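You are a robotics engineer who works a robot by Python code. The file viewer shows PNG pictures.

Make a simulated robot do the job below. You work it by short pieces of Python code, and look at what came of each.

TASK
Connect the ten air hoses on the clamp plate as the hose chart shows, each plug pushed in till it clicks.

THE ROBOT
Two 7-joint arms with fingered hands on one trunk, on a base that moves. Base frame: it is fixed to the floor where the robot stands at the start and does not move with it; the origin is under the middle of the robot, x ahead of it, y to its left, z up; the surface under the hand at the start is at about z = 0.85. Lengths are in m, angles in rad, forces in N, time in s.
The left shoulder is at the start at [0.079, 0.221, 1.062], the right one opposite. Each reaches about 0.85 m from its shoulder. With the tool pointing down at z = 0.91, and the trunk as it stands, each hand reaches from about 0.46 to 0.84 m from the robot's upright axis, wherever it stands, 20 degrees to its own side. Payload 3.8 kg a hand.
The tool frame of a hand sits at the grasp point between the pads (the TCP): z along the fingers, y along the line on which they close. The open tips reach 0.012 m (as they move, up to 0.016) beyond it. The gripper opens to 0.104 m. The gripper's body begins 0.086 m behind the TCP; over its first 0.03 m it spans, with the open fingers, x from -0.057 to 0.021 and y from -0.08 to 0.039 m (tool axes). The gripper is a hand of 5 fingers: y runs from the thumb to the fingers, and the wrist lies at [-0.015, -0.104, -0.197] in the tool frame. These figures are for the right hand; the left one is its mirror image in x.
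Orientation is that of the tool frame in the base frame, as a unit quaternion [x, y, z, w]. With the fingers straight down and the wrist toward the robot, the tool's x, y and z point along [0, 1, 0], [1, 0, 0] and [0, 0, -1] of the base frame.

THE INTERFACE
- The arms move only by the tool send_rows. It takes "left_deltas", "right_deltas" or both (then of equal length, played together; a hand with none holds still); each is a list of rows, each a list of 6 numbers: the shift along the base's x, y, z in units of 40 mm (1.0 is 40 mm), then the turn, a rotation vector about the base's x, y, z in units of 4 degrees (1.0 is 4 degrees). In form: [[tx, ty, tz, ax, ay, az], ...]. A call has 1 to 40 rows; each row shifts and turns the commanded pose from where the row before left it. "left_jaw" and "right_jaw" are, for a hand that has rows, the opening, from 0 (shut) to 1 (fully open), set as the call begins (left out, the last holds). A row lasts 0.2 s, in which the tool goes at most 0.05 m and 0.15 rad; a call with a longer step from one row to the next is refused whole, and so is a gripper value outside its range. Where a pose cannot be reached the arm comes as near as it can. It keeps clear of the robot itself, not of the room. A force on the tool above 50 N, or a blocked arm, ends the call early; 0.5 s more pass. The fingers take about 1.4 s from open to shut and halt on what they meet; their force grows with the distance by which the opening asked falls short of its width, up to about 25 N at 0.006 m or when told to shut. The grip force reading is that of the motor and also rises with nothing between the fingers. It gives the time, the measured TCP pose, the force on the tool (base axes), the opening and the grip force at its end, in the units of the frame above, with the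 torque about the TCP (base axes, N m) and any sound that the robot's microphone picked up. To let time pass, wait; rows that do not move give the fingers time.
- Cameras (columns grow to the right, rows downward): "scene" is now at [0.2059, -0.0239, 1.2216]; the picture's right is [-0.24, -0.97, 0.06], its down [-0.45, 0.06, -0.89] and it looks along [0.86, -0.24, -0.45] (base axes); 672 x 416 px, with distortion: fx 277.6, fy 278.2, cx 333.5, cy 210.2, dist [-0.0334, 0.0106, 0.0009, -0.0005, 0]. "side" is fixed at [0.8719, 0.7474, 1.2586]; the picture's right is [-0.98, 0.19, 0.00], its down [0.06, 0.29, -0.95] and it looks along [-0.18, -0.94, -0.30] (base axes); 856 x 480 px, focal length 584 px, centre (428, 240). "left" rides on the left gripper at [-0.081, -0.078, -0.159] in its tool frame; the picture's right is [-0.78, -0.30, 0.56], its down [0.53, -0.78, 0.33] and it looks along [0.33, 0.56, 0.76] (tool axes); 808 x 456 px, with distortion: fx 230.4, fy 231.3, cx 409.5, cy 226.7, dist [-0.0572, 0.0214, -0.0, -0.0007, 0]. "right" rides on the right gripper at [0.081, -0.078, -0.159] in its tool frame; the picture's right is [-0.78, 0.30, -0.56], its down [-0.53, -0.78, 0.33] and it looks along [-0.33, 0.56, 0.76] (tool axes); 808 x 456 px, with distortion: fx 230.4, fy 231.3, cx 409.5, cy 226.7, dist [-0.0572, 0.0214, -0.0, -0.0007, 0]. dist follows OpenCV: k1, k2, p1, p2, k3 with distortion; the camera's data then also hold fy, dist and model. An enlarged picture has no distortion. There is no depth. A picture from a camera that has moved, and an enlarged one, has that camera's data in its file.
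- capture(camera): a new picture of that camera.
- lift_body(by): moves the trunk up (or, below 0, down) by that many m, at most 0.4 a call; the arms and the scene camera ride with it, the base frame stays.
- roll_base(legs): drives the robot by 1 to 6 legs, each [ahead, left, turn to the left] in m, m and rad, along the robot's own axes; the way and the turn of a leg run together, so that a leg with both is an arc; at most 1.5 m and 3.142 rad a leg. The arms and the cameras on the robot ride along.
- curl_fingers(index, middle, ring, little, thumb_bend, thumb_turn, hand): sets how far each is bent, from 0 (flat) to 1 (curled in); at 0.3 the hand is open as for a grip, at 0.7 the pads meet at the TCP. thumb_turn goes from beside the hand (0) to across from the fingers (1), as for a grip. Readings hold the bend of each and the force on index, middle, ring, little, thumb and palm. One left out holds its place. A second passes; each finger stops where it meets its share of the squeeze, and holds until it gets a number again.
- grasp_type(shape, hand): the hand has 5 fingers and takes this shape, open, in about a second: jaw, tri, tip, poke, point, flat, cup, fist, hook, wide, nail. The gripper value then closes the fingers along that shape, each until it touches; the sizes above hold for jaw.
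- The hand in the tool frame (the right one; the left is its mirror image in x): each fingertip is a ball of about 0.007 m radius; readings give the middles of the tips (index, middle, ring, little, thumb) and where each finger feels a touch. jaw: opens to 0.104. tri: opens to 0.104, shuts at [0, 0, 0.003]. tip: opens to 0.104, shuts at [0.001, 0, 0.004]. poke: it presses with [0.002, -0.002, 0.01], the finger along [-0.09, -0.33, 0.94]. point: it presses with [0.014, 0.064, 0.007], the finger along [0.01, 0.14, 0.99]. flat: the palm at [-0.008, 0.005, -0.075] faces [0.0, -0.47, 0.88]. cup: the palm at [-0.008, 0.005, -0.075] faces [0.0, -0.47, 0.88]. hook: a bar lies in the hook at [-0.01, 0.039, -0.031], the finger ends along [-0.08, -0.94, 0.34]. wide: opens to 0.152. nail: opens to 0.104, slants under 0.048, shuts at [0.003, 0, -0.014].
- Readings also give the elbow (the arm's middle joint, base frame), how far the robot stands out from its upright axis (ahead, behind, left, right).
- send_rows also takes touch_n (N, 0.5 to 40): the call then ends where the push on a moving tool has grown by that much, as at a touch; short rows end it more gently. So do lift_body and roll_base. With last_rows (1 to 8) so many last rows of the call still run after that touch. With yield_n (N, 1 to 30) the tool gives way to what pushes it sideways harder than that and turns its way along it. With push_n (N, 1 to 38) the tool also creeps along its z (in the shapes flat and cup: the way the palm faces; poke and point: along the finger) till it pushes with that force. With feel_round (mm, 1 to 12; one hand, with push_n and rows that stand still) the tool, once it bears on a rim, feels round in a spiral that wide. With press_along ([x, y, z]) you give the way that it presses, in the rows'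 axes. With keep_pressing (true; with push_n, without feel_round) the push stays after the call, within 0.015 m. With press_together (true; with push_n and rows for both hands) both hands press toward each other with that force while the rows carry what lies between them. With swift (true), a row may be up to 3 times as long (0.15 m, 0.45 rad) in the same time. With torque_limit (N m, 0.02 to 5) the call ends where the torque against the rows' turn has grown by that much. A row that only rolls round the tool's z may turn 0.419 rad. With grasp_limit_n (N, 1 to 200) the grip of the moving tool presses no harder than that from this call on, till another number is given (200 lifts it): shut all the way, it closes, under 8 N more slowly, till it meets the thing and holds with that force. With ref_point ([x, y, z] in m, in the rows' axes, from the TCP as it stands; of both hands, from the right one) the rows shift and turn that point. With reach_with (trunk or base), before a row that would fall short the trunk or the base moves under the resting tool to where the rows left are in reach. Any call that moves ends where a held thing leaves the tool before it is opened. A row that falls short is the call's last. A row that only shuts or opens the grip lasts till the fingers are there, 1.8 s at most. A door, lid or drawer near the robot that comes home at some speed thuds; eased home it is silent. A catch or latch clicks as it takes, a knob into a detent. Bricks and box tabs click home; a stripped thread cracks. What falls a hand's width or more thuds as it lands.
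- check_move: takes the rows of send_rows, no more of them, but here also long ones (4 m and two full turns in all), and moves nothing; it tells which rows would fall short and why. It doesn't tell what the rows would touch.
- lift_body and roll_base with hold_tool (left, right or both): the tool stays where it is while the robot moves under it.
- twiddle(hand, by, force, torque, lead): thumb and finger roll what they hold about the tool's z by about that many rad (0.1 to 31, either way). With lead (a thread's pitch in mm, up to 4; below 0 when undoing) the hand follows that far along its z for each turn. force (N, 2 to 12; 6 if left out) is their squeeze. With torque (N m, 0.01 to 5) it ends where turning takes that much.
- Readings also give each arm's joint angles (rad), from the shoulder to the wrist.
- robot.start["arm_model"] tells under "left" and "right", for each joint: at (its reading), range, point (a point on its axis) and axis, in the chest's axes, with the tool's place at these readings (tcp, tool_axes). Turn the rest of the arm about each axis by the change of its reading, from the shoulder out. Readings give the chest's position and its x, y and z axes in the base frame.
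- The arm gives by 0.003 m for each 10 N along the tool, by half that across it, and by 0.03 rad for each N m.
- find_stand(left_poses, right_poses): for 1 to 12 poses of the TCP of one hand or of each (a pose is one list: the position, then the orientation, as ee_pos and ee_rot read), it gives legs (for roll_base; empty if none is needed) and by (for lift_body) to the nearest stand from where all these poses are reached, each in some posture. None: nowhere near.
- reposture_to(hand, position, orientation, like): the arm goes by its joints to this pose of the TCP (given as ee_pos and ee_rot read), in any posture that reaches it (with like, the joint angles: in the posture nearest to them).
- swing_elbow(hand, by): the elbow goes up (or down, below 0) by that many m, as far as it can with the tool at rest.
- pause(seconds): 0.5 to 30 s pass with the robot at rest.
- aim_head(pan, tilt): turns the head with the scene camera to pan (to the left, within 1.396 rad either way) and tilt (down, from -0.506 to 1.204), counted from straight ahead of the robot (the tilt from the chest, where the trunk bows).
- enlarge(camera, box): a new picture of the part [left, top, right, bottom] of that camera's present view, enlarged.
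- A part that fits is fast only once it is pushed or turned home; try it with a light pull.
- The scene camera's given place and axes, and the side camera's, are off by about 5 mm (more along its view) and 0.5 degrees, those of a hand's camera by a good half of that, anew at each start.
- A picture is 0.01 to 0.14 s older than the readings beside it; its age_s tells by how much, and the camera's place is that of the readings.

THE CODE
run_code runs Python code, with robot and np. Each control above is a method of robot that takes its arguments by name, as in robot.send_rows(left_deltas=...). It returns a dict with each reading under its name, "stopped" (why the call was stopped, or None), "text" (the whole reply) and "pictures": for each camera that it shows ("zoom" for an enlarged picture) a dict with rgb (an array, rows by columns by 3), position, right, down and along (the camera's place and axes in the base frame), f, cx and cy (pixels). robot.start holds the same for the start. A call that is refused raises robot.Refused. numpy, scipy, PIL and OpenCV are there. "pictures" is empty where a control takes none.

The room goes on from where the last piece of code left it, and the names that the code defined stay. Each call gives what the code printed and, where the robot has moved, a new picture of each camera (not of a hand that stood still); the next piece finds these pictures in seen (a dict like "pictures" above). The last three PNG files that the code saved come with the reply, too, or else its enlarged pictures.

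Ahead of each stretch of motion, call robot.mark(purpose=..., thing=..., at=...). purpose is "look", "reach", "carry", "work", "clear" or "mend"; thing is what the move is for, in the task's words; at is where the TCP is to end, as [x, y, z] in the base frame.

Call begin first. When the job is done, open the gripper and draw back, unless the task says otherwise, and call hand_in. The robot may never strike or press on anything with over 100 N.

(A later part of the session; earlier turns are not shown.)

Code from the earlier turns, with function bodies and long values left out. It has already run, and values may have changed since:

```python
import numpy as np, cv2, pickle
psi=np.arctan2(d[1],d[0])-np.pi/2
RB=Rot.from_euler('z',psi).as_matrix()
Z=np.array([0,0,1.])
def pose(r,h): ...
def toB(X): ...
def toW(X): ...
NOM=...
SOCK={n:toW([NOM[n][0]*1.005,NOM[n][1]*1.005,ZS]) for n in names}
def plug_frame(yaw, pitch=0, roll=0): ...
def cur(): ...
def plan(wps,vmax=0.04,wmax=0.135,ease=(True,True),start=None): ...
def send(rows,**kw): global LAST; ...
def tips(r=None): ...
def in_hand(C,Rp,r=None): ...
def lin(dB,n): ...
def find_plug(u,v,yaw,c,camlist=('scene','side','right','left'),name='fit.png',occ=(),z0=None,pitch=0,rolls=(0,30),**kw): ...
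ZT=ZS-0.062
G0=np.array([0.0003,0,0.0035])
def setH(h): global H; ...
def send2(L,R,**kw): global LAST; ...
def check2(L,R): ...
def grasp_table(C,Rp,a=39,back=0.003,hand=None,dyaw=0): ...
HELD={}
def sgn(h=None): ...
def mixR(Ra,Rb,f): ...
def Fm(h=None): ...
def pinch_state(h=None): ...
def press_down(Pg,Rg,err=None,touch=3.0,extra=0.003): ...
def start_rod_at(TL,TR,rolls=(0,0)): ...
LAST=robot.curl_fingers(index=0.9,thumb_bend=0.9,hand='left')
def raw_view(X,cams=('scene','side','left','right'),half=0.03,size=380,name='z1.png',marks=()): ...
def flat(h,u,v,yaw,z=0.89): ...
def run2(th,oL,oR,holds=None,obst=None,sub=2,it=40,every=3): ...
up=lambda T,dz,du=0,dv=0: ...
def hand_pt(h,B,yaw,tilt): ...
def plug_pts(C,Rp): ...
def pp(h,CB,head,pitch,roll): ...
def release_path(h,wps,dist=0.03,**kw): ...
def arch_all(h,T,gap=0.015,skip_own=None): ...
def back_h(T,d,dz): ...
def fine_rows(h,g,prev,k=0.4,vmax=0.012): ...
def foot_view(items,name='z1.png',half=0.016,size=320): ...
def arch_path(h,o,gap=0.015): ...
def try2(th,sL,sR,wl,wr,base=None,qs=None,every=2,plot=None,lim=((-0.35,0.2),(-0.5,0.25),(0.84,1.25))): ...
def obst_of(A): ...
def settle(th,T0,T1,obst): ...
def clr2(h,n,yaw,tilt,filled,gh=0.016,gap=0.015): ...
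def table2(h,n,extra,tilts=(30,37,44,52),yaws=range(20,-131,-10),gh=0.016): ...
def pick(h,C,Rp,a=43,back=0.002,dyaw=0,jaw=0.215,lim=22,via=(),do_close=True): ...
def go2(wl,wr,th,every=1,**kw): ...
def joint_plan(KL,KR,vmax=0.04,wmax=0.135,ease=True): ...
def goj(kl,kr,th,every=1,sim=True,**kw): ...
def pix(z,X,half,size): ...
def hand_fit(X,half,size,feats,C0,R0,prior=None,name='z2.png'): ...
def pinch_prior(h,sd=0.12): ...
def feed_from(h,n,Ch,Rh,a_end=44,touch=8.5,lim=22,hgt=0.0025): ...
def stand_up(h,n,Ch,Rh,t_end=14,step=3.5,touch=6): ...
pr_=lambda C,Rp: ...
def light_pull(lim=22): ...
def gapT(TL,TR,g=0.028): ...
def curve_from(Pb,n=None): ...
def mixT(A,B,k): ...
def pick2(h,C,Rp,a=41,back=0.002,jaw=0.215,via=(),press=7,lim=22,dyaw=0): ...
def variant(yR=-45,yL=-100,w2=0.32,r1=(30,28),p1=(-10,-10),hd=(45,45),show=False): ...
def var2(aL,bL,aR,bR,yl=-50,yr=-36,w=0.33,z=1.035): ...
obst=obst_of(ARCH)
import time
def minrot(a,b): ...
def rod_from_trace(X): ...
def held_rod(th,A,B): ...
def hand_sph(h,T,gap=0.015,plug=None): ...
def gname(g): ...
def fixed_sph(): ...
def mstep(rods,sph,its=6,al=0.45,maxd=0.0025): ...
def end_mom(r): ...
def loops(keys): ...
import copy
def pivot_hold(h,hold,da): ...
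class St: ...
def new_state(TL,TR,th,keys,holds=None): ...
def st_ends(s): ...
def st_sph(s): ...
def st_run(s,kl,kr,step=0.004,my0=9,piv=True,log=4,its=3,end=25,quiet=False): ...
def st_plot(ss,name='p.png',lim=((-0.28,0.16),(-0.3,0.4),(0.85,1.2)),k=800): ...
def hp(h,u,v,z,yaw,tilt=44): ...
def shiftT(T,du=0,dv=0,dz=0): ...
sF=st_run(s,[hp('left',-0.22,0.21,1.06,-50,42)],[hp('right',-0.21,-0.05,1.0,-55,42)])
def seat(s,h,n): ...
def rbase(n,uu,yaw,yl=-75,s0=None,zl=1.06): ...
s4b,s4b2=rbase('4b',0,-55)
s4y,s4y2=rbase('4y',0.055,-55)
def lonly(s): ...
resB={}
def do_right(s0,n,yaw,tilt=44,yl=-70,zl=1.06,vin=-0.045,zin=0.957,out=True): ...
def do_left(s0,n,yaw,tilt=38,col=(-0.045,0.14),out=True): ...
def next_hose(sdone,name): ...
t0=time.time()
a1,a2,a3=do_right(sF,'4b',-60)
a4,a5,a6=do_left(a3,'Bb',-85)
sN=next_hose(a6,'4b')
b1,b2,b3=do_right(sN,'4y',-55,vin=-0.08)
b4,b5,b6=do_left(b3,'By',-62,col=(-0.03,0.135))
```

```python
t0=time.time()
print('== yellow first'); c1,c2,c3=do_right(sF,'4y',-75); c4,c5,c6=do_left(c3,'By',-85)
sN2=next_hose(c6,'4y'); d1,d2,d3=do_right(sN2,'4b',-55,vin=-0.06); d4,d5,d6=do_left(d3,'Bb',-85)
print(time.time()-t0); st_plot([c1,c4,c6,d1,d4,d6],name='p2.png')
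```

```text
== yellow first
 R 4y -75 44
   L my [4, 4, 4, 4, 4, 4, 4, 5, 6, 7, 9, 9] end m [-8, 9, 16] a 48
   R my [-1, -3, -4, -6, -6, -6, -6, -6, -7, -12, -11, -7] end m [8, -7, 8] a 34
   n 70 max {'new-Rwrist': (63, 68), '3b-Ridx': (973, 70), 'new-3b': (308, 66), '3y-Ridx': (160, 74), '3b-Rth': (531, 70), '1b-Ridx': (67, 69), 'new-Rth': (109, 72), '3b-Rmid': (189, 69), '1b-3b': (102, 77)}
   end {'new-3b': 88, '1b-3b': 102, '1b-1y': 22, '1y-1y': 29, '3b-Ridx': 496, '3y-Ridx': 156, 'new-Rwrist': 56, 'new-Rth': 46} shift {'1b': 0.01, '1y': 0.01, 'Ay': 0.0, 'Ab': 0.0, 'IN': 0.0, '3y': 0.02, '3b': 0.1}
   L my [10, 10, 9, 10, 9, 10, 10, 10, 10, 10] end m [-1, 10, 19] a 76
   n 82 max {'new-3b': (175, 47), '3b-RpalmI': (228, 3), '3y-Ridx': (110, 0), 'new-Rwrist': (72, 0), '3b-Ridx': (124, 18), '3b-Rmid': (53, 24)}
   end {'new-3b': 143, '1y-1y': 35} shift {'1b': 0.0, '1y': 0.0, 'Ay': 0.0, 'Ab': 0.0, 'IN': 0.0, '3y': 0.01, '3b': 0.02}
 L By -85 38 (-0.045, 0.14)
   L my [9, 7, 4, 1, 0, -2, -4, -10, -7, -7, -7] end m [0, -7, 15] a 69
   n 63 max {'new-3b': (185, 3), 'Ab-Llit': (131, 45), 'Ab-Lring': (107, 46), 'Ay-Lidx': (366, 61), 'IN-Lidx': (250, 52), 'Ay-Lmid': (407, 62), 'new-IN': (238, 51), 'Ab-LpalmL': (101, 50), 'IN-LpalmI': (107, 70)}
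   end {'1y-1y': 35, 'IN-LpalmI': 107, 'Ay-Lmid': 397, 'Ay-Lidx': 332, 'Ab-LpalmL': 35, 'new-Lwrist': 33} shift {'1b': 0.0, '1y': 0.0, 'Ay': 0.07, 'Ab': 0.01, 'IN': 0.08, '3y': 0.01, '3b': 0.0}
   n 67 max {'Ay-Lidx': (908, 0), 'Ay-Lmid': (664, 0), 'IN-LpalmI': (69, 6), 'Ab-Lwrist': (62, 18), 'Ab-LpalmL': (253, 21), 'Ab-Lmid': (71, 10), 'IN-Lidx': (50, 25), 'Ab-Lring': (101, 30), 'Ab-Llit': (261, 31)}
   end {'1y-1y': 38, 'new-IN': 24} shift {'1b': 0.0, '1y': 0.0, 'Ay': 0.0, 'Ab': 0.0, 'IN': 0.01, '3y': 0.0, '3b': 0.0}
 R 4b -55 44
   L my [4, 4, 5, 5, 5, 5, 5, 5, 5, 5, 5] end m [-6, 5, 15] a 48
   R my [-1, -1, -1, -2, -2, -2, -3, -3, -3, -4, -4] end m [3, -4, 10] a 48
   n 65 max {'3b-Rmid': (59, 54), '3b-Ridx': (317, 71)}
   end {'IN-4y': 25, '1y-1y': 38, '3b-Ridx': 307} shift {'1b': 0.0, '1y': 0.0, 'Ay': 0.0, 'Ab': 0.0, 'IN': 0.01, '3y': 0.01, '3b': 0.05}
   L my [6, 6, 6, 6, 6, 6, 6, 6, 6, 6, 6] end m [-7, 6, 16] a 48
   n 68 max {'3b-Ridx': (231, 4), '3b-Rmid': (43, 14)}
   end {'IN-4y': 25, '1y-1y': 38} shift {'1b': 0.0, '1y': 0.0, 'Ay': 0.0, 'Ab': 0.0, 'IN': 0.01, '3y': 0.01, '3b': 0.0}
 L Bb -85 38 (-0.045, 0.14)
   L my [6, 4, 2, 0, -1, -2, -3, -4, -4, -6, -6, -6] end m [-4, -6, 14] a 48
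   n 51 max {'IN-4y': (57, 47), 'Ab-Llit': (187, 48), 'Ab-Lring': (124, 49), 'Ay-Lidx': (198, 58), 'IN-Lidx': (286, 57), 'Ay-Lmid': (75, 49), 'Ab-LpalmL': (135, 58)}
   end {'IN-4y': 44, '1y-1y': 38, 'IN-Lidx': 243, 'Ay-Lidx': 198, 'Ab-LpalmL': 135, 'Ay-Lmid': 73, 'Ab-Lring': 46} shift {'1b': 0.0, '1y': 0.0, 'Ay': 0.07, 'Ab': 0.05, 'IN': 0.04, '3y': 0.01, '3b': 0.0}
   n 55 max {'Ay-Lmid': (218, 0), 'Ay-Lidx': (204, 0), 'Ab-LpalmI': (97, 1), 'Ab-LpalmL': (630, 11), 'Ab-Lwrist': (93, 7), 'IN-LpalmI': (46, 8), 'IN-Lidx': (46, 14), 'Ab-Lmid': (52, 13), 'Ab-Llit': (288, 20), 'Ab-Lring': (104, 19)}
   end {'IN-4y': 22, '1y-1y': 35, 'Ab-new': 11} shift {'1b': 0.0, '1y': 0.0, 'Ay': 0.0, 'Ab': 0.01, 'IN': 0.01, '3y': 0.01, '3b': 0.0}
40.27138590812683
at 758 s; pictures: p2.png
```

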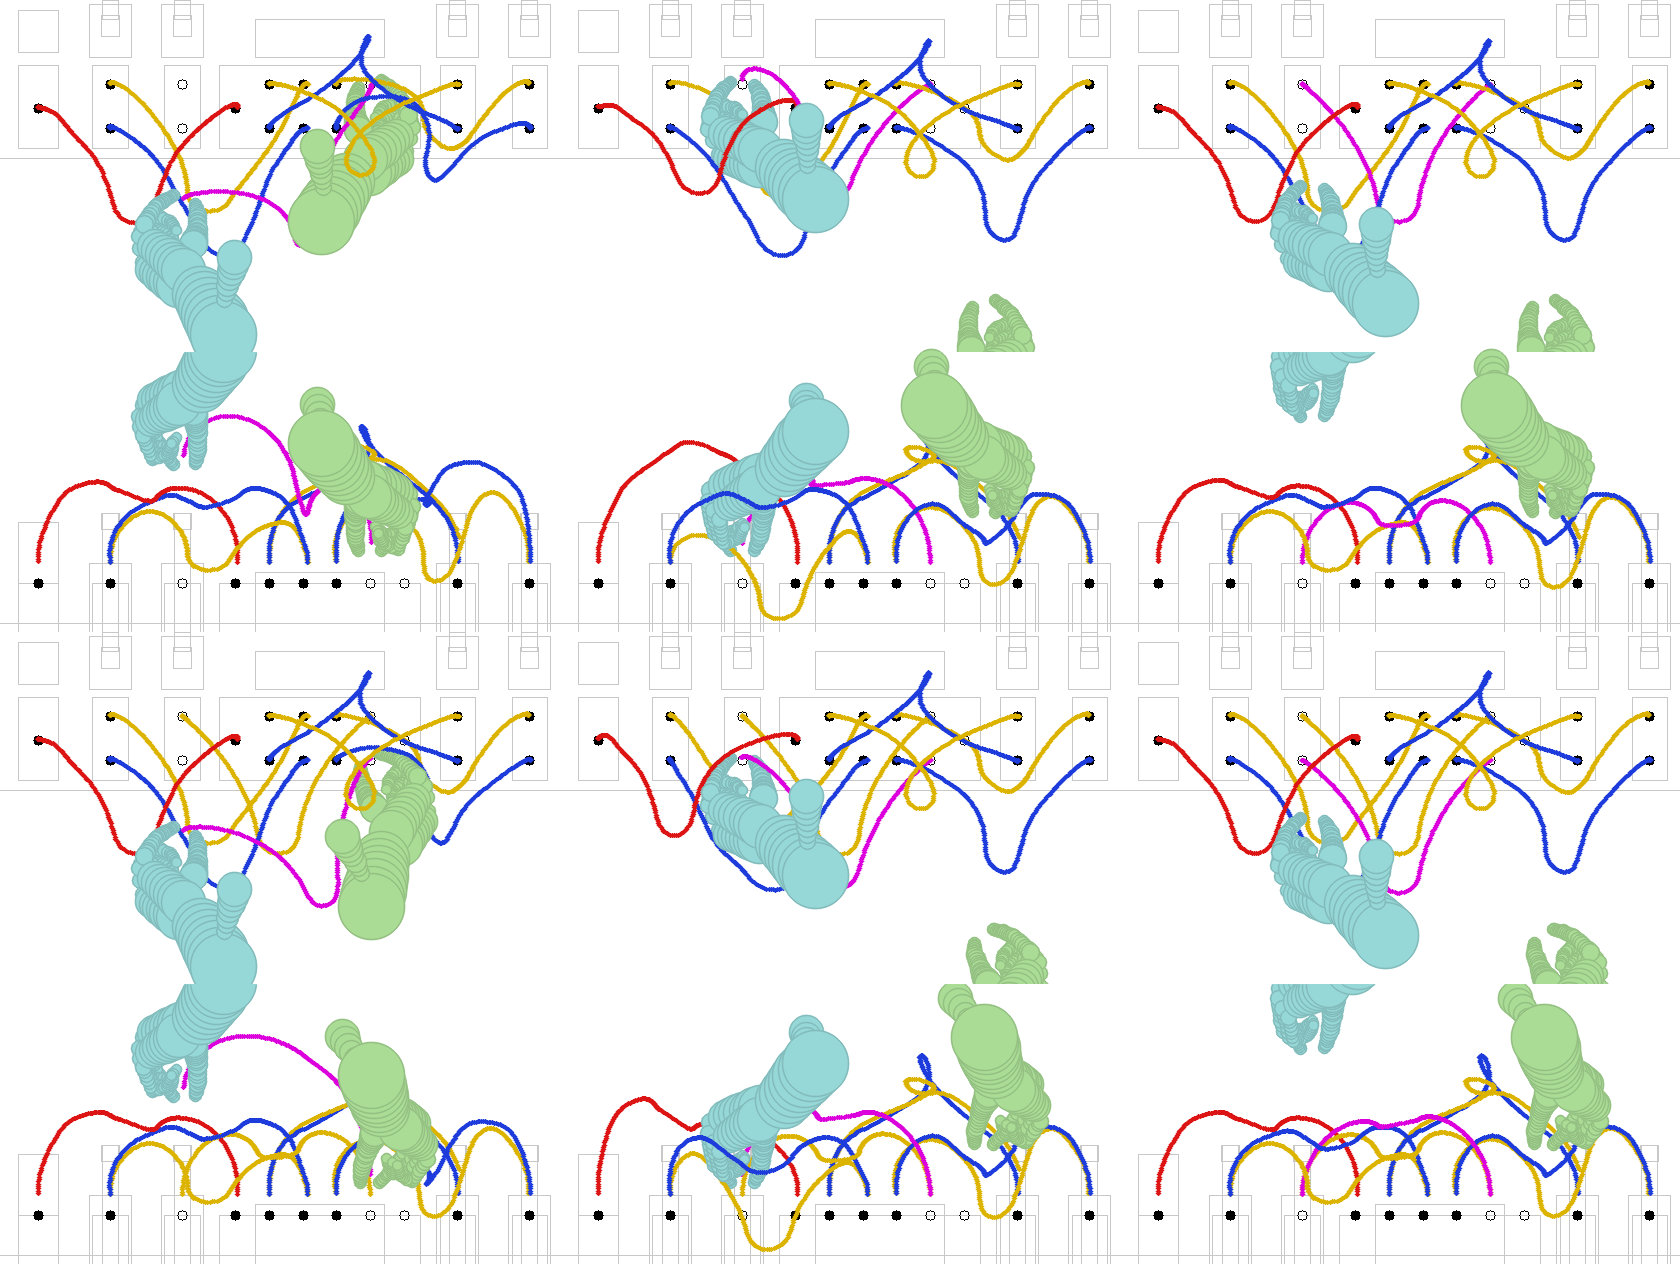

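```python
Cy1,Ry1=find_plug(-0.1197,-0.1297,-10.6,'y',camlist=('scene','side','left'),name='z1.png')
Cy2,Ry2=find_plug(-0.1183,-0.1491,0,'y',camlist=('scene','side','right'),name='z2.png')
gA=grasp_table(toW([-0.163,-0.1175,0.857]),plug_frame(psi+np.radians(-2),0,0),a=42,back=0.002,hand='left'); hvA=up(gA,0.012)
kl=[hand_pt('left',[-0.135,-0.005,0.965],-60,35),hand_pt('left',[-0.16,-0.02,0.94],15,20),up(gA,0.035,-0.01,0.05),hvA]
gRr=grasp_table(Cy2,Ry2,a=42,back=0.002,hand='right'); wR=up(gRr,0.045,-0.04,-0.125)
kr=[hand_pt('right',[-0.09,-0.34,0.99],-10,35),hand_pt('right',[-0.13,-0.32,0.96],40,15),up(wR,0.015,0,-0.01),wR]
L,R,_,_=goj(kl,kr,None,sim=False); check2(L,R)
print(arch_all('left',gA),arch_all('right',gRr),arch_all('left',flat('left',-0.118,-0.10,0,0.857)))
```

```text
plug [-0.1194 -0.1292  0.8559] yaw -10.8 pitch -0.2 roll 0.4 [74, 79, 103] [ 0.2  0.1  0.3 -0.5  0.1  0.1] 0.47
plug [-0.1183 -0.1489  0.8562] yaw 0.2 pitch -0.3 roll -1.7 [71, 54] [-0.   0.1 -0.  -0.1] 0.53
   left q6 -1.88..-0.79 q4 2.32 q2 0.09 [ 0.09  0.75 -0.26  2.17  0.84 -0.82 -1.18] {'Ab': (0.015, 'palmT', 13)} (0.0672, 'valves', 'thT')
   right q6 -1.30..-0.74 q4 1.97 q2 0.40 [ 0.88  0.69 -1.05  1.96  0.87 -0.74 -0.92] {} (0.0731, 'BLOW', 'idxT')
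   gap 0.065 32 rows
32 rows: ['every row is in reach']
{} {'3b': (0.014, 'lit2')} {'3b': (0.017, 'litE')}
at 758 s; pictures: scene, side, z1.png, z2.png
```

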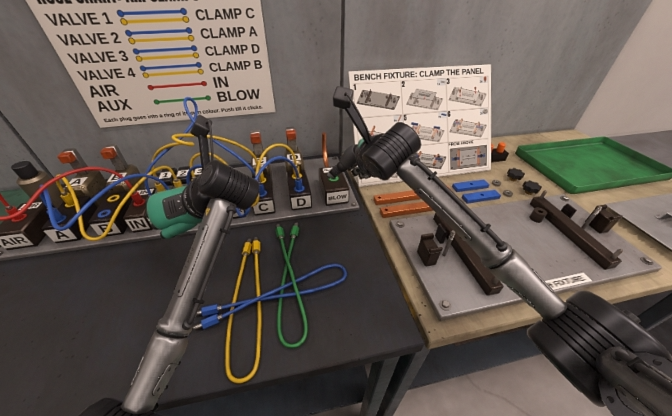

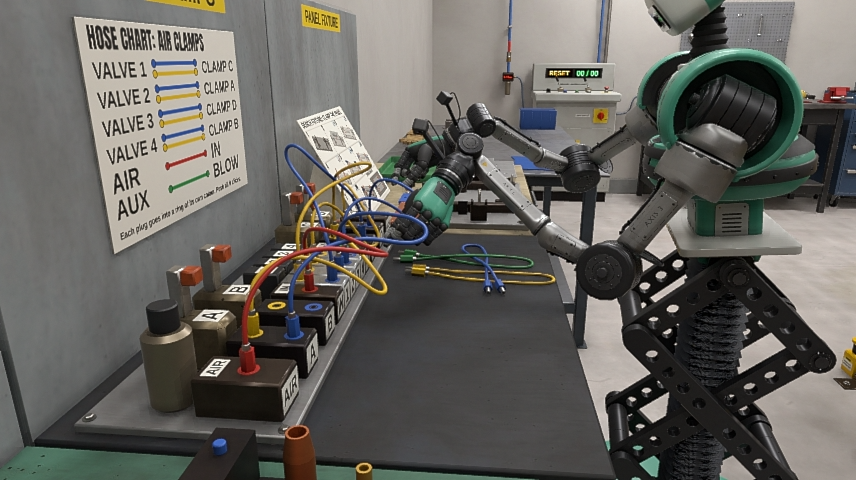

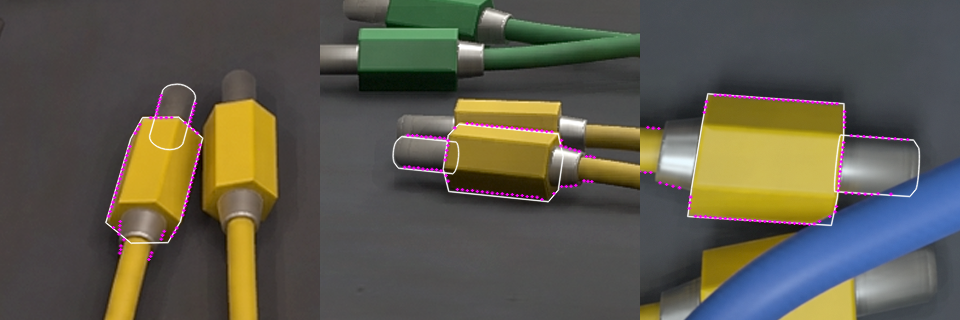

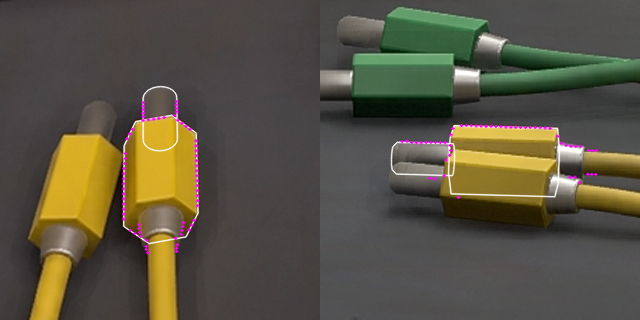

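```python
kl[0]=hand_pt('left',[-0.135,-0.015,0.965],-60,35); kl[1]=hand_pt('left',[-0.165,-0.04,0.935],15,20)
L,R,_,_=goj(kl,kr,None,sim=False)
if check2(L,R):
    robot.mark(purpose='reach',thing='yellow air hose for valve 4 to clamp B',at=[float(x) for x in flat('left',-0.118,-0.10,0,0.857)[0]])
    send2(L+[[0]*6],R+[[0]*6],left_jaw=0.215,right_jaw=0.215)
    setH('left'); Tm=toB(tips()); print(Tm.round(4)); d=np.array([-0.165,-0.1175,0.8585])-Tm.mean(0); P_,R_=cur(); print(d)
    if np.abs(d[:2]).max()<0.008:
        rows,_,_=plan([(P_+RB@[d[0],d[1],d[2]*0.45],R_),(P_+RB@d,R_),(P_+RB@(d+[0,0.012,0]),R_),(P_+RB@(d+[0,0.034,0]),R_)],vmax=0.008)
        send(rows+[[0]*6],touch_n=7); print(toB(tips()).round(4))
raw_view(toW([-0.12,-0.12,0.857]),cams=('scene','side','left','right'),half=0.05)
```

```text
left q6 -1.88..-0.76 q4 2.32 q2 0.09 [ 0.11  0.79 -0.29  2.17  0.84 -0.79 -1.15] {} (0.0671, 'valves', 'thT')
   right q6 -1.30..-0.74 q4 1.97 q2 0.40 [ 0.88  0.69 -1.05  1.96  0.87 -0.74 -0.92] {} (0.0731, 'BLOW', 'idxT')
   gap 0.065 32 rows
32 rows: ['every row is in reach']
t 765.2 stop: None []
   L [-0.1643 -0.1188  0.8725] F [0.2 0.1 0.4] gap 0.0236 ff [0.0, 0.0, 0.0, 0.0, 0.1, 0.0] q [ 0.11  0.79 -0.28  2.17  0.84 -0.79 -1.15] elb [-0.55  0.2   0.96]
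   R [-0.1637 -0.2735  0.9031] F [ 0.2  0.3 -1. ] gap 0.0209 ff [0.0, 0.1, 0.0, 0.0, 0.1, 0.1] q [ 0.88  0.68 -1.04  1.96  0.85 -0.74 -0.91] elb [-0.52 -0.62  1.  ]
[[-0.1624 -0.1361  0.8699]
 [-0.161  -0.0997  0.8715]]
[-0.0033  0.0004 -0.0122]
t 767.5 stop: None | tcpB [-0.1699 -0.083   0.86  ] F [-0.3  0.   0.3] gap 0.0235 ff [0.2, 0.0, 0.1, 0.0, 0.2, 0.1] q [-0.01  0.88 -0.2   2.16  0.97 -0.69 -1.24] []
[[-0.168  -0.1002  0.8574]
 [-0.1666 -0.0639  0.8589]]
at 768 s; pictures: scene, right, left, side, z1.png
```

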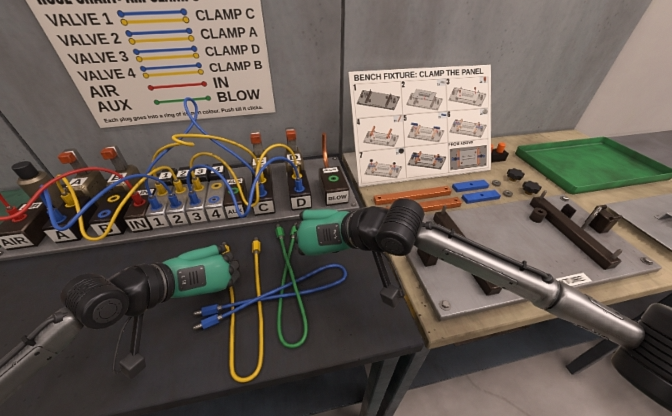

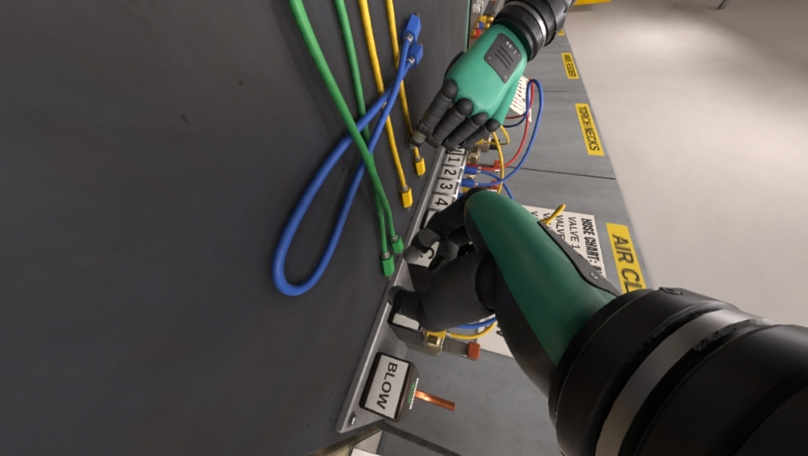

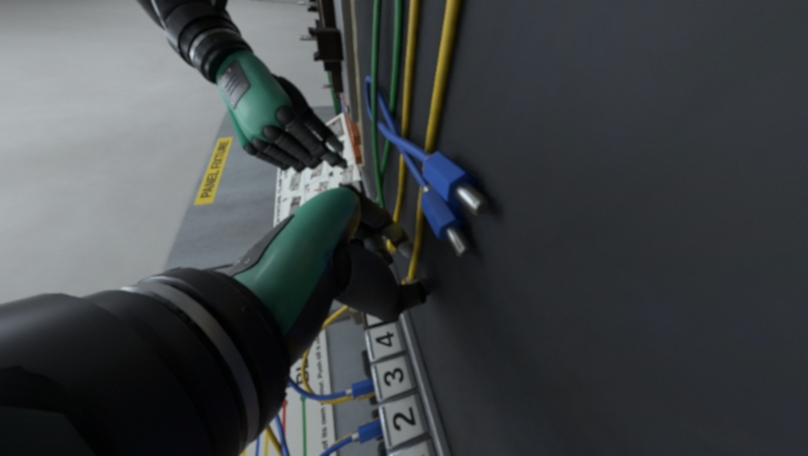

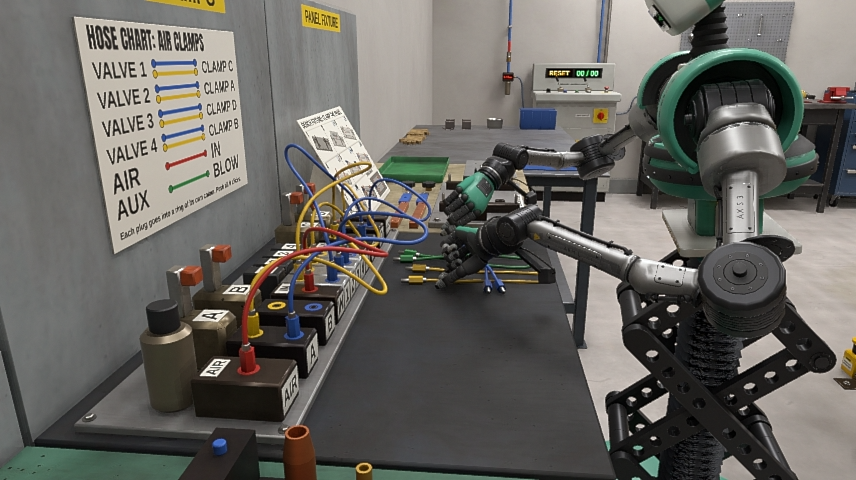

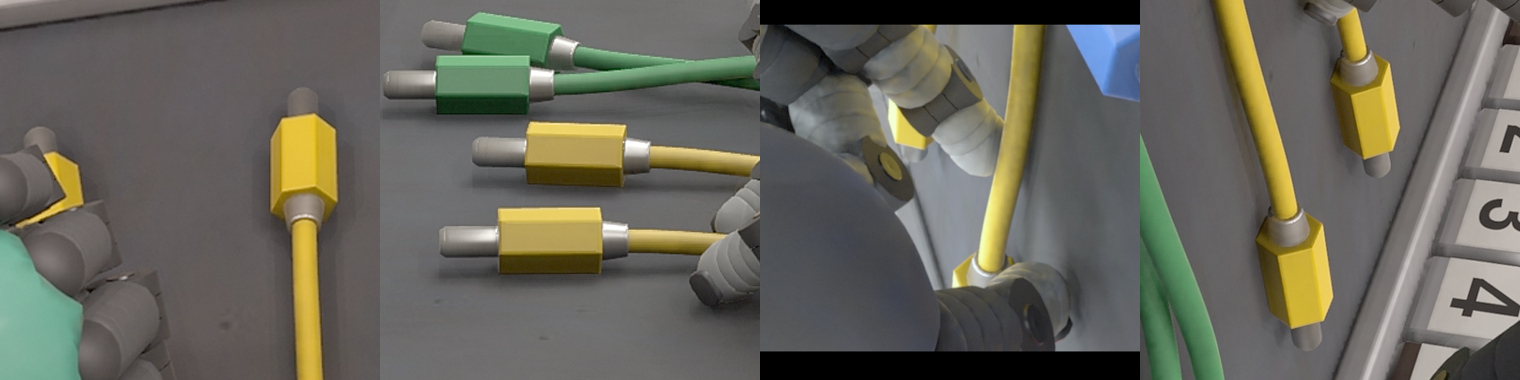

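```python
Cy1,Ry1=find_plug(-0.115,-0.086,3,'y',camlist=('scene','side','right'),name='z1.png')
Cy2,Ry2=find_plug(-0.1183,-0.1489,1,'y',camlist=('scene','side','right'),name='z2.png')
```

```text
plug [-0.1189 -0.0837  0.8567] yaw 9.2 pitch 0.6 roll 4.8 [29, 82, 62] [ 0.2 -0.1 -0.1 -0.3 -0.2 -0.4] 0.53
plug [-0.1184 -0.1487  0.8563] yaw 0.4 pitch -0.3 roll 0.4 [69, 82, 64] [ 0.3 -0.  -0.  -0.2  0.  -0.5] 0.47
at 768 s; pictures: z1.png, z2.png
```

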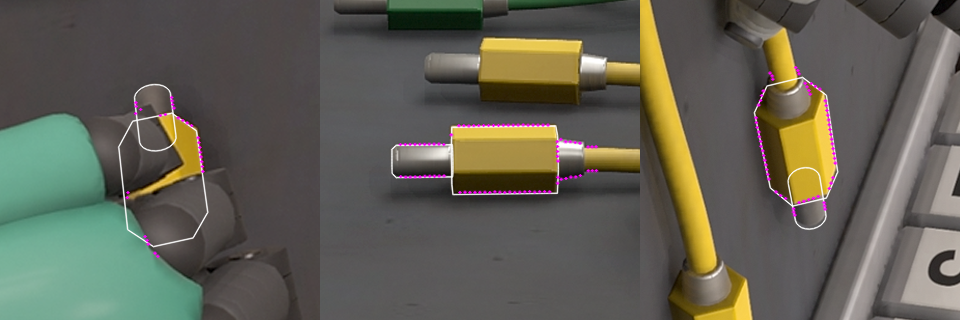

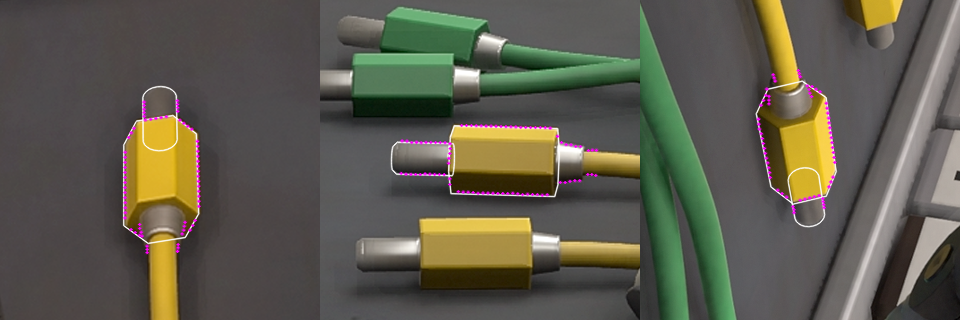

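```python
def pick3(h,C,Rp,c,cams,a=42,back=0.002,jaw=0.215,via=(),press=6.5,lim=22,vmax=0.03):
    setH(h); g=grasp_table(C,Rp,a=a,back=back,hand=h); hv=up(g,0.012)
    rows,Pq,Rq=plan(list(via)+[hv],vmax=vmax); send(rows+[[0]*6]*(1 if len(rows)>2 else 2),jaw=jaw)
    if LAST['stopped']: return C,Rp,False
    err=cur()[0]-hv[0]; print('  hover err',(err@RB).round(4))
    if cams:
        b=toB(C); d=Rp[:,2]@RB; C2,Rp2=find_plug(b[0],b[1],np.degrees(np.arctan2(d[1],d[0])),c,camlist=cams,name='z2.png')
        if np.linalg.norm(C2-C)>0.007 or np.degrees(np.arccos(min(1,Rp2[:,2]@Rp[:,2])))>10: print('  plug moved'); return C2,Rp2,False
        if np.linalg.norm(C2-C)>0.0025: C,Rp=C2,Rp2; g=grasp_table(C,Rp,a=a,back=back,hand=h)
    e,T=press_down(g[0]-Z*0.0005,g[1],err,touch=5.5,extra=0.005)
    ok=abs(e[1])<0.003 and abs(e[0])<0.003 and T[:,2].max()<ZT+0.0118
    if ok:
        F=Fm(); r=send(lin([-0.6*e[0],-0.6*e[1],-max(0.0008,(press-F[2])/2000)],1)+[[0]*6]*6,jaw=0.0,grasp_limit_n=lim); pinch_state(); print('  tips',toB(tips()).round(4).tolist(),LAST.get(h+'_touch'))
        HELD[h]=in_hand(C+Z*0.0007,Rp)
    return C,Rp,ok
setH('left'); P_,R_=cur()
Cy1,Ry1,ok=pick3('left',Cy1,Ry1,'y',('side','right'),via=[(P_+RB@[0.004,-0.006,0.010],R_)],vmax=0.015); print(ok)
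raw_view(Cy1,cams=('side','left','right'),half=0.03,size=400)
```

```text
t 769.2 stop: None | tcpB [-0.1236 -0.0847  0.8732] F [ 0.  -0.4  0.2] gap 0.0235 ff [0.0, 0.0, 0.0, 0.1, 0.0, 0.1] q [ 0.16  0.71 -0.25  2.09  0.68 -0.85 -1.01] []
  hover err [-0.0003 -0.0003  0.0011]
plug [-0.1191 -0.0832  0.8564] yaw 12.1 pitch -0.3 roll 5.9 [61, 55] [-0.1 -0.3 -0.2 -0.2] 0.53
t 771.0 stop: stopped in row 6 (left hand): the force on the tool changed by as much as was asked; the commanded pose now lies on the row's line, as far along as the tool got | tcpB [-0.1218 -0.0845  0.8599] F [-0.5  0.7  2.2] gap 0.0228 ff [0.9, 0.2, 0.0, 0.0, 1.3, 0.0] q [ 0.14  0.71 -0.26  2.06  0.67 -0.8  -1.03] []
  off [ 0.0015 -0.0001  0.0003] tips [[-0.1166, -0.1011, 0.8572], [-0.1223, -0.0652, 0.8589]]
t 772.9 stop: None | tcpB [-0.1219 -0.0851  0.8604] F [ 0.6 -1.4  6. ] gap 0.009 ff [24.2, 0.0, 0.1, 0.0, 20.2, 0.0] q [ 0.14  0.71 -0.26  2.06  0.67 -0.79 -1.03] []
   left pinch: tips dx 0.0000 dy 0.0238 dz 0.0019 force 24.2 20.2
  tips [[-0.1168, -0.0975, 0.858], [-0.1219, -0.0743, 0.8591]] [[-0.0002, 0.0107, 0.0059], None, None, None, [-0.0011, -0.0057, 0.0047]]
True
at 773 s; pictures: scene, left, side, z2.png, z1.png
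```

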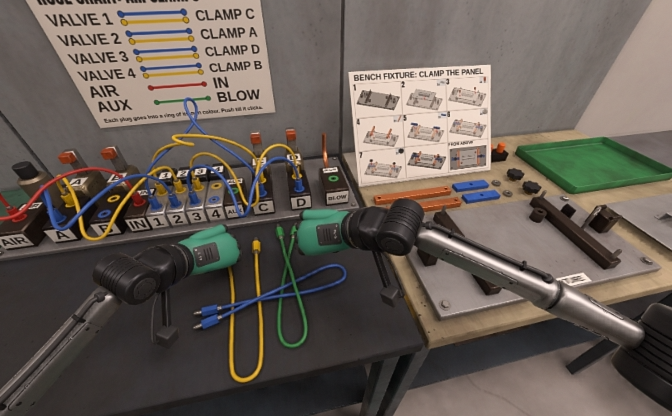

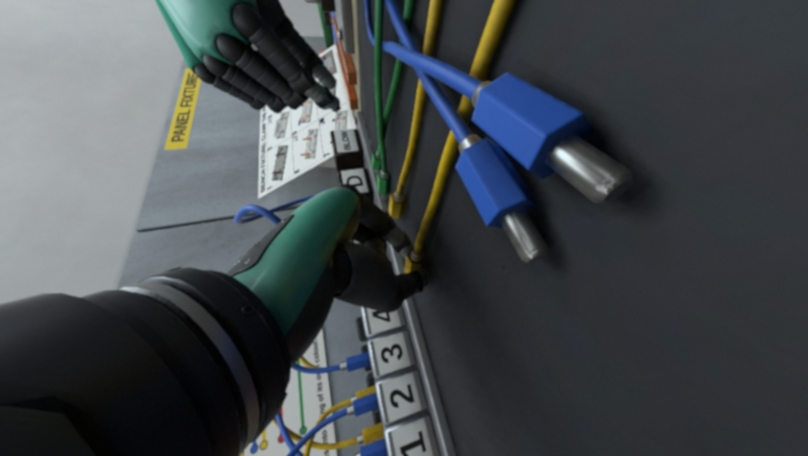

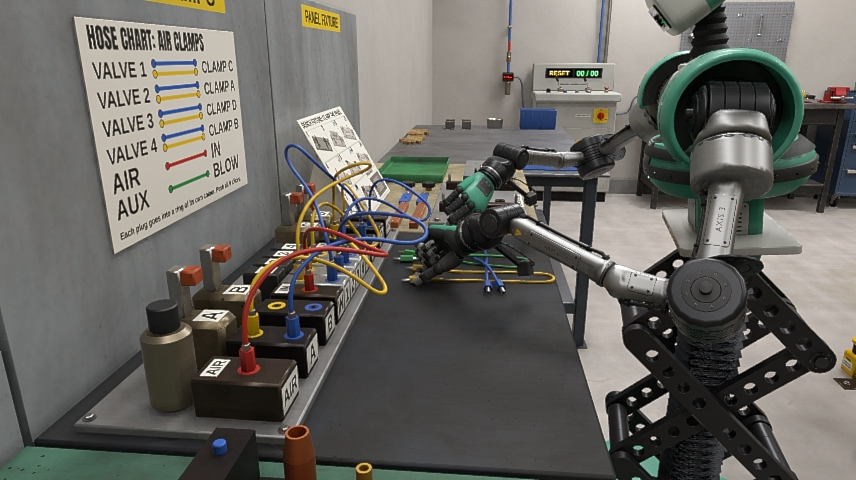

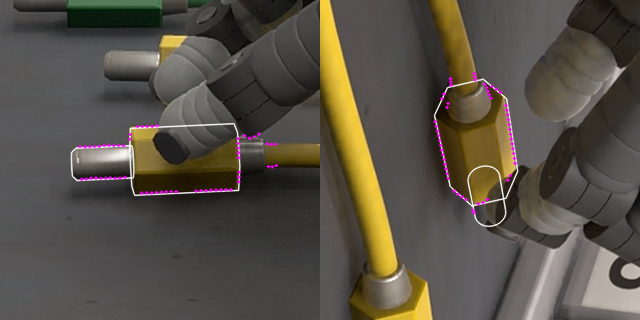

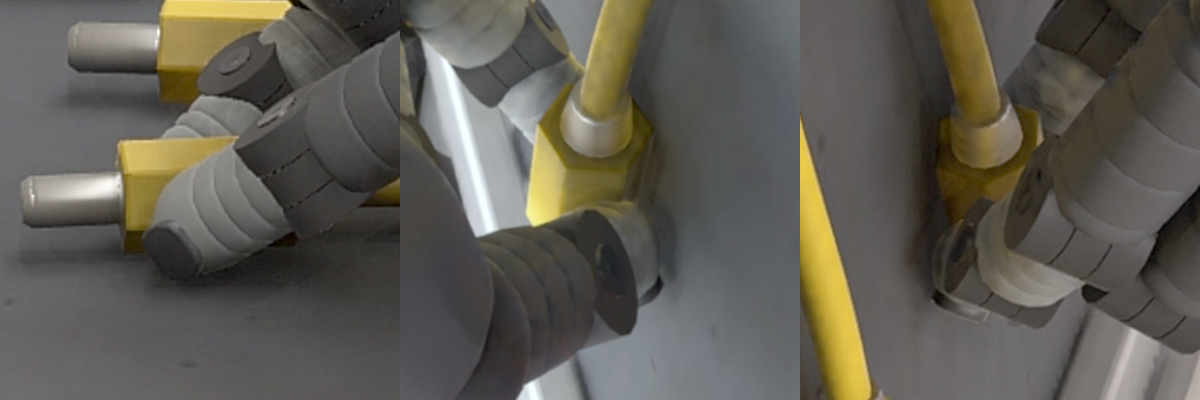

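```python
setH('left')
w=[pp('left',[-0.119,-0.083,0.866],10,-2,0),pp('left',[-0.120,-0.066,0.882],11,-6,0),pp('left',[-0.123,-0.022,0.890],12,-9,0)]
rows,Pq,Rq=plan(w,vmax=0.018); gR=grasp_table(Cy2,Ry2,a=42,back=0.002,hand='right'); print(arch_path('left',(rows,Pq,Rq)),gapT(w[-1],gR))
robot.mark(purpose='carry',thing='yellow air hose for valve 4 to clamp B',at=[float(x) for x in w[-1][0]])
send(rows+[[0]*6],jaw=0.0,grasp_limit_n=22); pinch_state()
if not LAST['stopped']:
    Cy2,Ry2=find_plug(-0.116,-0.1487,1,'y',camlist=('scene','side','right'),name='z3.png'); gR=grasp_table(Cy2,Ry2,a=42,back=0.002,hand='right'); print(gapT(pose(LAST,'left'),gR))
    setH('right'); via=[up(gR,0.022,-0.015,-0.04)]; o=plan(via+[up(gR,0.012)],vmax=0.03); print(arch_path('right',o))
```

```text
{} (0.018, 'idxE', 'midE')
t 774.9 stop: None | tcpB [-0.128  -0.0219  0.8889] F [ 0.3 -0.4 -0.7] gap 0.01 ff [9.3, 0.0, 0.0, 0.1, 9.0, 0.0] q [-0.07  0.84 -0.07  2.16  0.65 -0.65 -1.02] []
   left pinch: tips dx -0.0019 dy 0.0247 dz 0.0008 force 9.3 9.0
plug [-0.1004 -0.1489  0.8563] yaw 2.4 pitch -0.4 roll -0.7 [70, 65, 60] [ 0.3  0.  -0.  -0.2  0.  -0.5] 0.51
(0.025, 'idx2', 'idxE')
{'3b': (-0.007, 'litE', 5)}
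at 776 s; pictures: scene, left, side, z3.png
```

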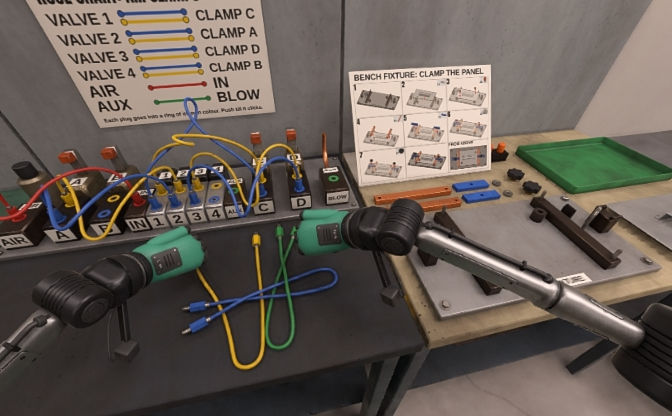

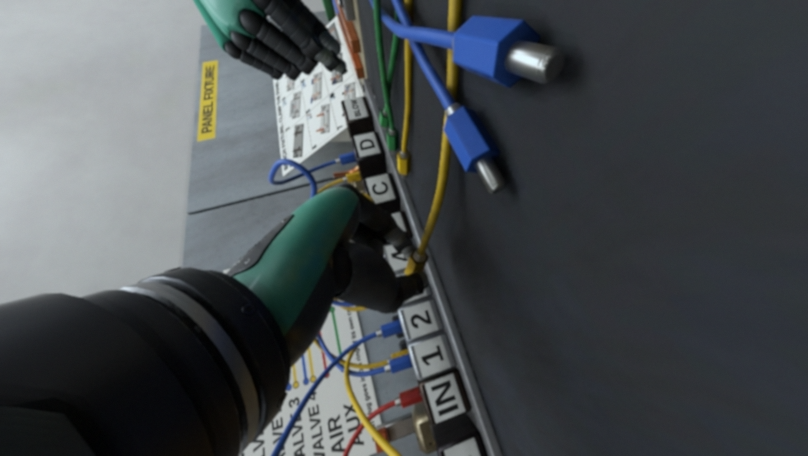

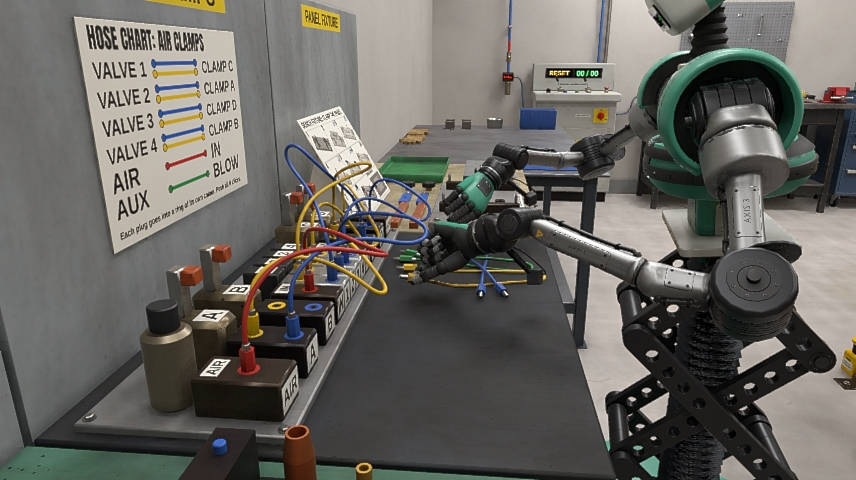

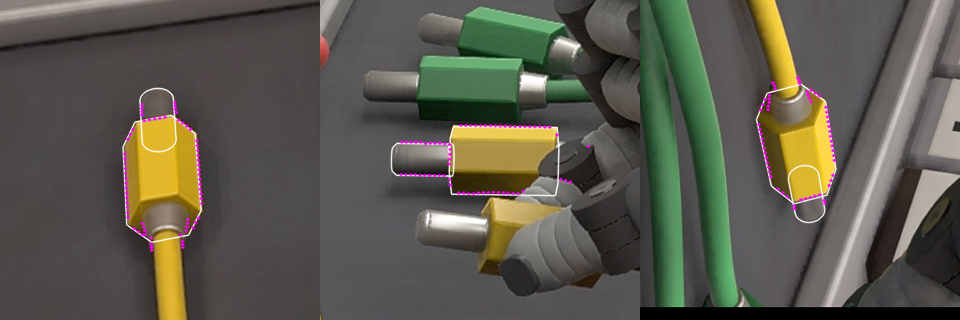

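```python
robot.mark(purpose='reach',thing='yellow air hose for valve 4 to clamp B',at=[float(x) for x in gR[0]])
Cy2,Ry2,ok=pick3('right',Cy2,Ry2,'y',None,via=[up(gR,0.019,-0.045,-0.05),up(gR,0.014,-0.018,-0.008)]); print(ok); pinch_state('left')
raw_view(Cy2,cams=('side','left','right'),half=0.03,size=400)
```

```text
t 778.5 stop: None | tcpB [-0.105  -0.1479  0.8768] F [-0.2 -0.2 -0.3] gap 0.0209 ff [0.0, 0.1, 0.1, 0.0, 0.0, 0.0] q [ 0.97  0.23 -1.15  1.51  0.75 -0.71 -0.94] []
  hover err [-0.0002  0.0012  0.0043]
t 780.7 stop: stopped in row 7 (right hand): the force on the tool changed by as much as was asked; the commanded pose now lies on the row's line, as far along as the tool got | tcpB [-0.1046 -0.1478  0.8613] F [0.1 0.8 2.3] gap 0.0234 ff [1.3, 0.1, 0.0, 0.0, 0.7, 0.1] q [ 0.95  0.23 -1.16  1.48  0.74 -0.66 -0.95] []
  off [0.0002 0.0014 0.0013] tips [[-0.1023, -0.1289, 0.8585], [-0.1023, -0.167, 0.8594]]
t 782.6 stop: None | tcpB [-0.1052 -0.1475  0.8616] F [0.2 1.7 6.2] gap 0.0071 ff [23.5, 0.1, 0.1, 0.0, 19.8, 0.0] q [ 0.95  0.23 -1.16  1.49  0.74 -0.66 -0.96] []
   right pinch: tips dx 0.0011 dy 0.0244 dz 0.0024 force 23.5 19.8
  tips [[-0.103, -0.1357, 0.8579], [-0.1031, -0.1601, 0.8603]] [[0.0006, 0.0088, 0.0047], None, None, None, [0.0015, -0.0083, 0.0039]]
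True
   left pinch: tips dx -0.0012 dy 0.0242 dz 0.0003 force 9.4 9.4
at 785 s; pictures: scene, right, side, z1.png
```

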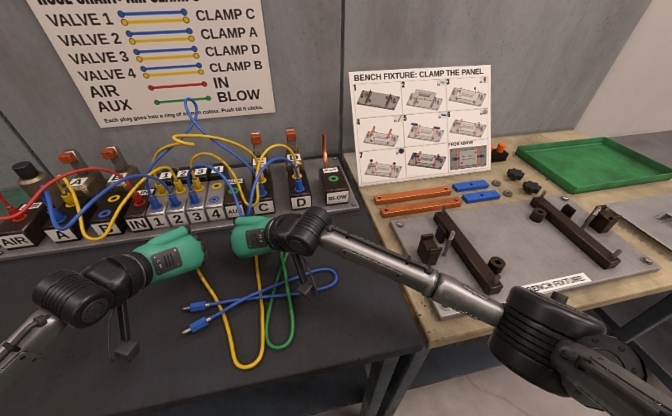

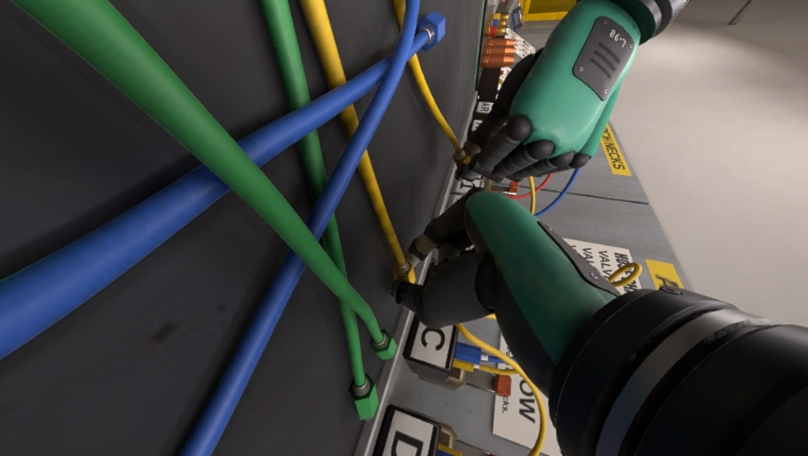

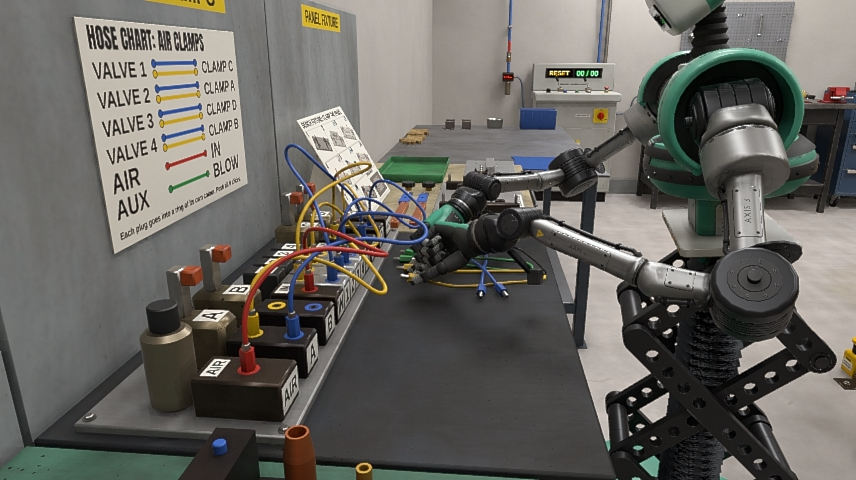

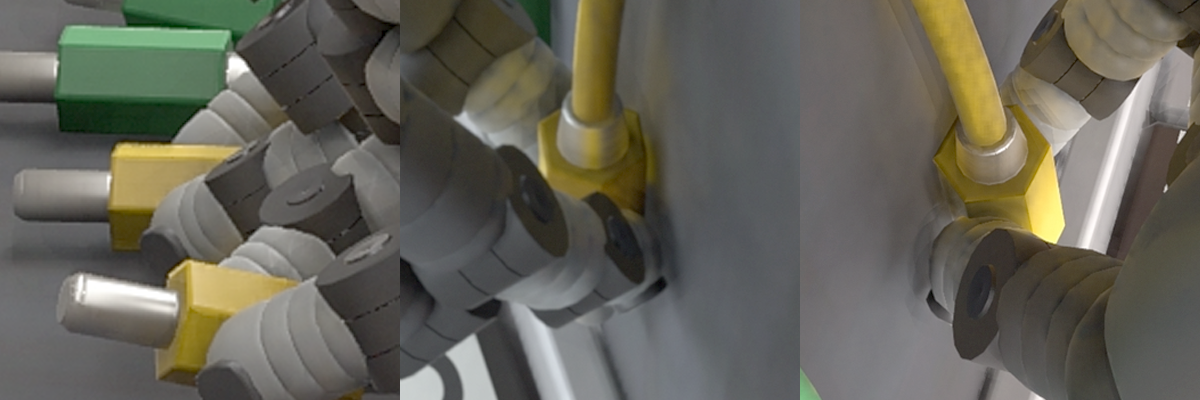

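```python
TL,TR=pose(LAST,'left'),pose(LAST,'right')
th0=start_rod_at(TL,TR); th0,X0=run2(th0,(None,[TL[0]]*2,[TL[1]]*2),(None,[TR[0]]*2,[TR[1]]*2),obst=obst)
kl=[pp('left',[-0.123,-0.021,0.895],13,-11,0),pp('left',[-0.123,-0.019,0.905],15,-14,0),pp('left',[-0.12,-0.015,0.95],28,-25,0),pp('left',[-0.11,-0.008,1.025],45,-37,0)]
kr=[pp('right',[-0.103,-0.152,0.872],0,-3,0),pp('right',[-0.115,-0.235,0.888],-14,-8,0),pp('right',[-0.105,-0.305,0.945],-28,-23,0),pp('right',[-0.085,-0.362,1.025],-45,-36,0)]
L,R,th1,X1=goj(kl,kr,th0,vmax=0.025,wmax=0.1); check2(L,R)
s0=new_state(TL,TR,th0,['3b','3y','Ab','Ay'],HELD); s1=st_run(s0,kl,kr)
kl2=[pp('left',[-0.12,-0.008,1.04],50,-12,35),pp('left',[-0.135,0.0,1.05],55,22,62),hand_pt('left',[-0.145,0.0,1.06],-55,40)]
kr2=[pp('right',[-0.10,-0.36,1.04],-50,-12,33),pp('right',[-0.125,-0.345,1.05],-52,24,58),hand_pt('right',[-0.14,-0.28,1.06],-50,40)]
s2=st_run(s1,kl2,kr2); st_plot([s1.snap[2],s1,s2],lim=((-0.42,0.16),(-0.5,0.25),(0.85,1.25)),k=700)
```

```text
myL [3] myR [2] end [2.0, 3.0, -2.0, -2.0, 2.0, -1.0] U [-0.37 -0.12  0.85] contact 0
   myL [3, 3, 3, 3, 3, 2, 2, 2, 2, 2, 2, 2, 2, 2, 2, 2] myR [3, 3, 3, 3, 3, 3, 2, 2, 2, 2, 2, 2, 2, 2, 2, 2] end [3.0, 2.0, -6.0, -2.0, 2.0, -5.0] U [-0.2  -0.19  0.85] contact 0
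   left q6 -0.90..-0.64 q4 2.31 q2 0.15 [ 0.09  0.15 -0.18  2.28 -0.61 -0.9  -0.92] {} (0.0806, 'plate', 'idxT')
   right q6 -1.11..-0.68 q4 1.93 q2 0.23 [ 0.7   0.3  -0.88  1.88 -0.57 -1.11 -0.46] {'3b': (-0.005, 'lit2', 1)} (0.0586, 'plate', 'thT')
   gap 0.021 16 rows
16 rows: ['every row is in reach']
   L my [3, 3, 3, 2, 2, 2, 2, 2, 2, 2, 2] end m [3, 2, -6] a 42
   R my [2, 3, 3, 3, 2, 2, 2, 2, 2, 2, 2] end m [-2, 2, -5] a 41
   n 75 max {}
   end {} shift {'3b': 0.0, '3y': 0.0, 'Ab': 0.0, 'Ay': 0.0}
   L my [3, 6, 8, 9, 9, 8, 7, 5, 3, 2, 2] end m [-7, 2, 13] a 42
   R my [2, 5, 7, 8, 9, 9, 8, 6, 4, 3, 3] end m [7, 3, 12] a 41
   n 111 max {}
   end {} shift {'3b': 0.0, '3y': 0.0, 'Ab': 0.0, 'Ay': 0.0}
at 788 s; pictures: scene, side, p.png
```

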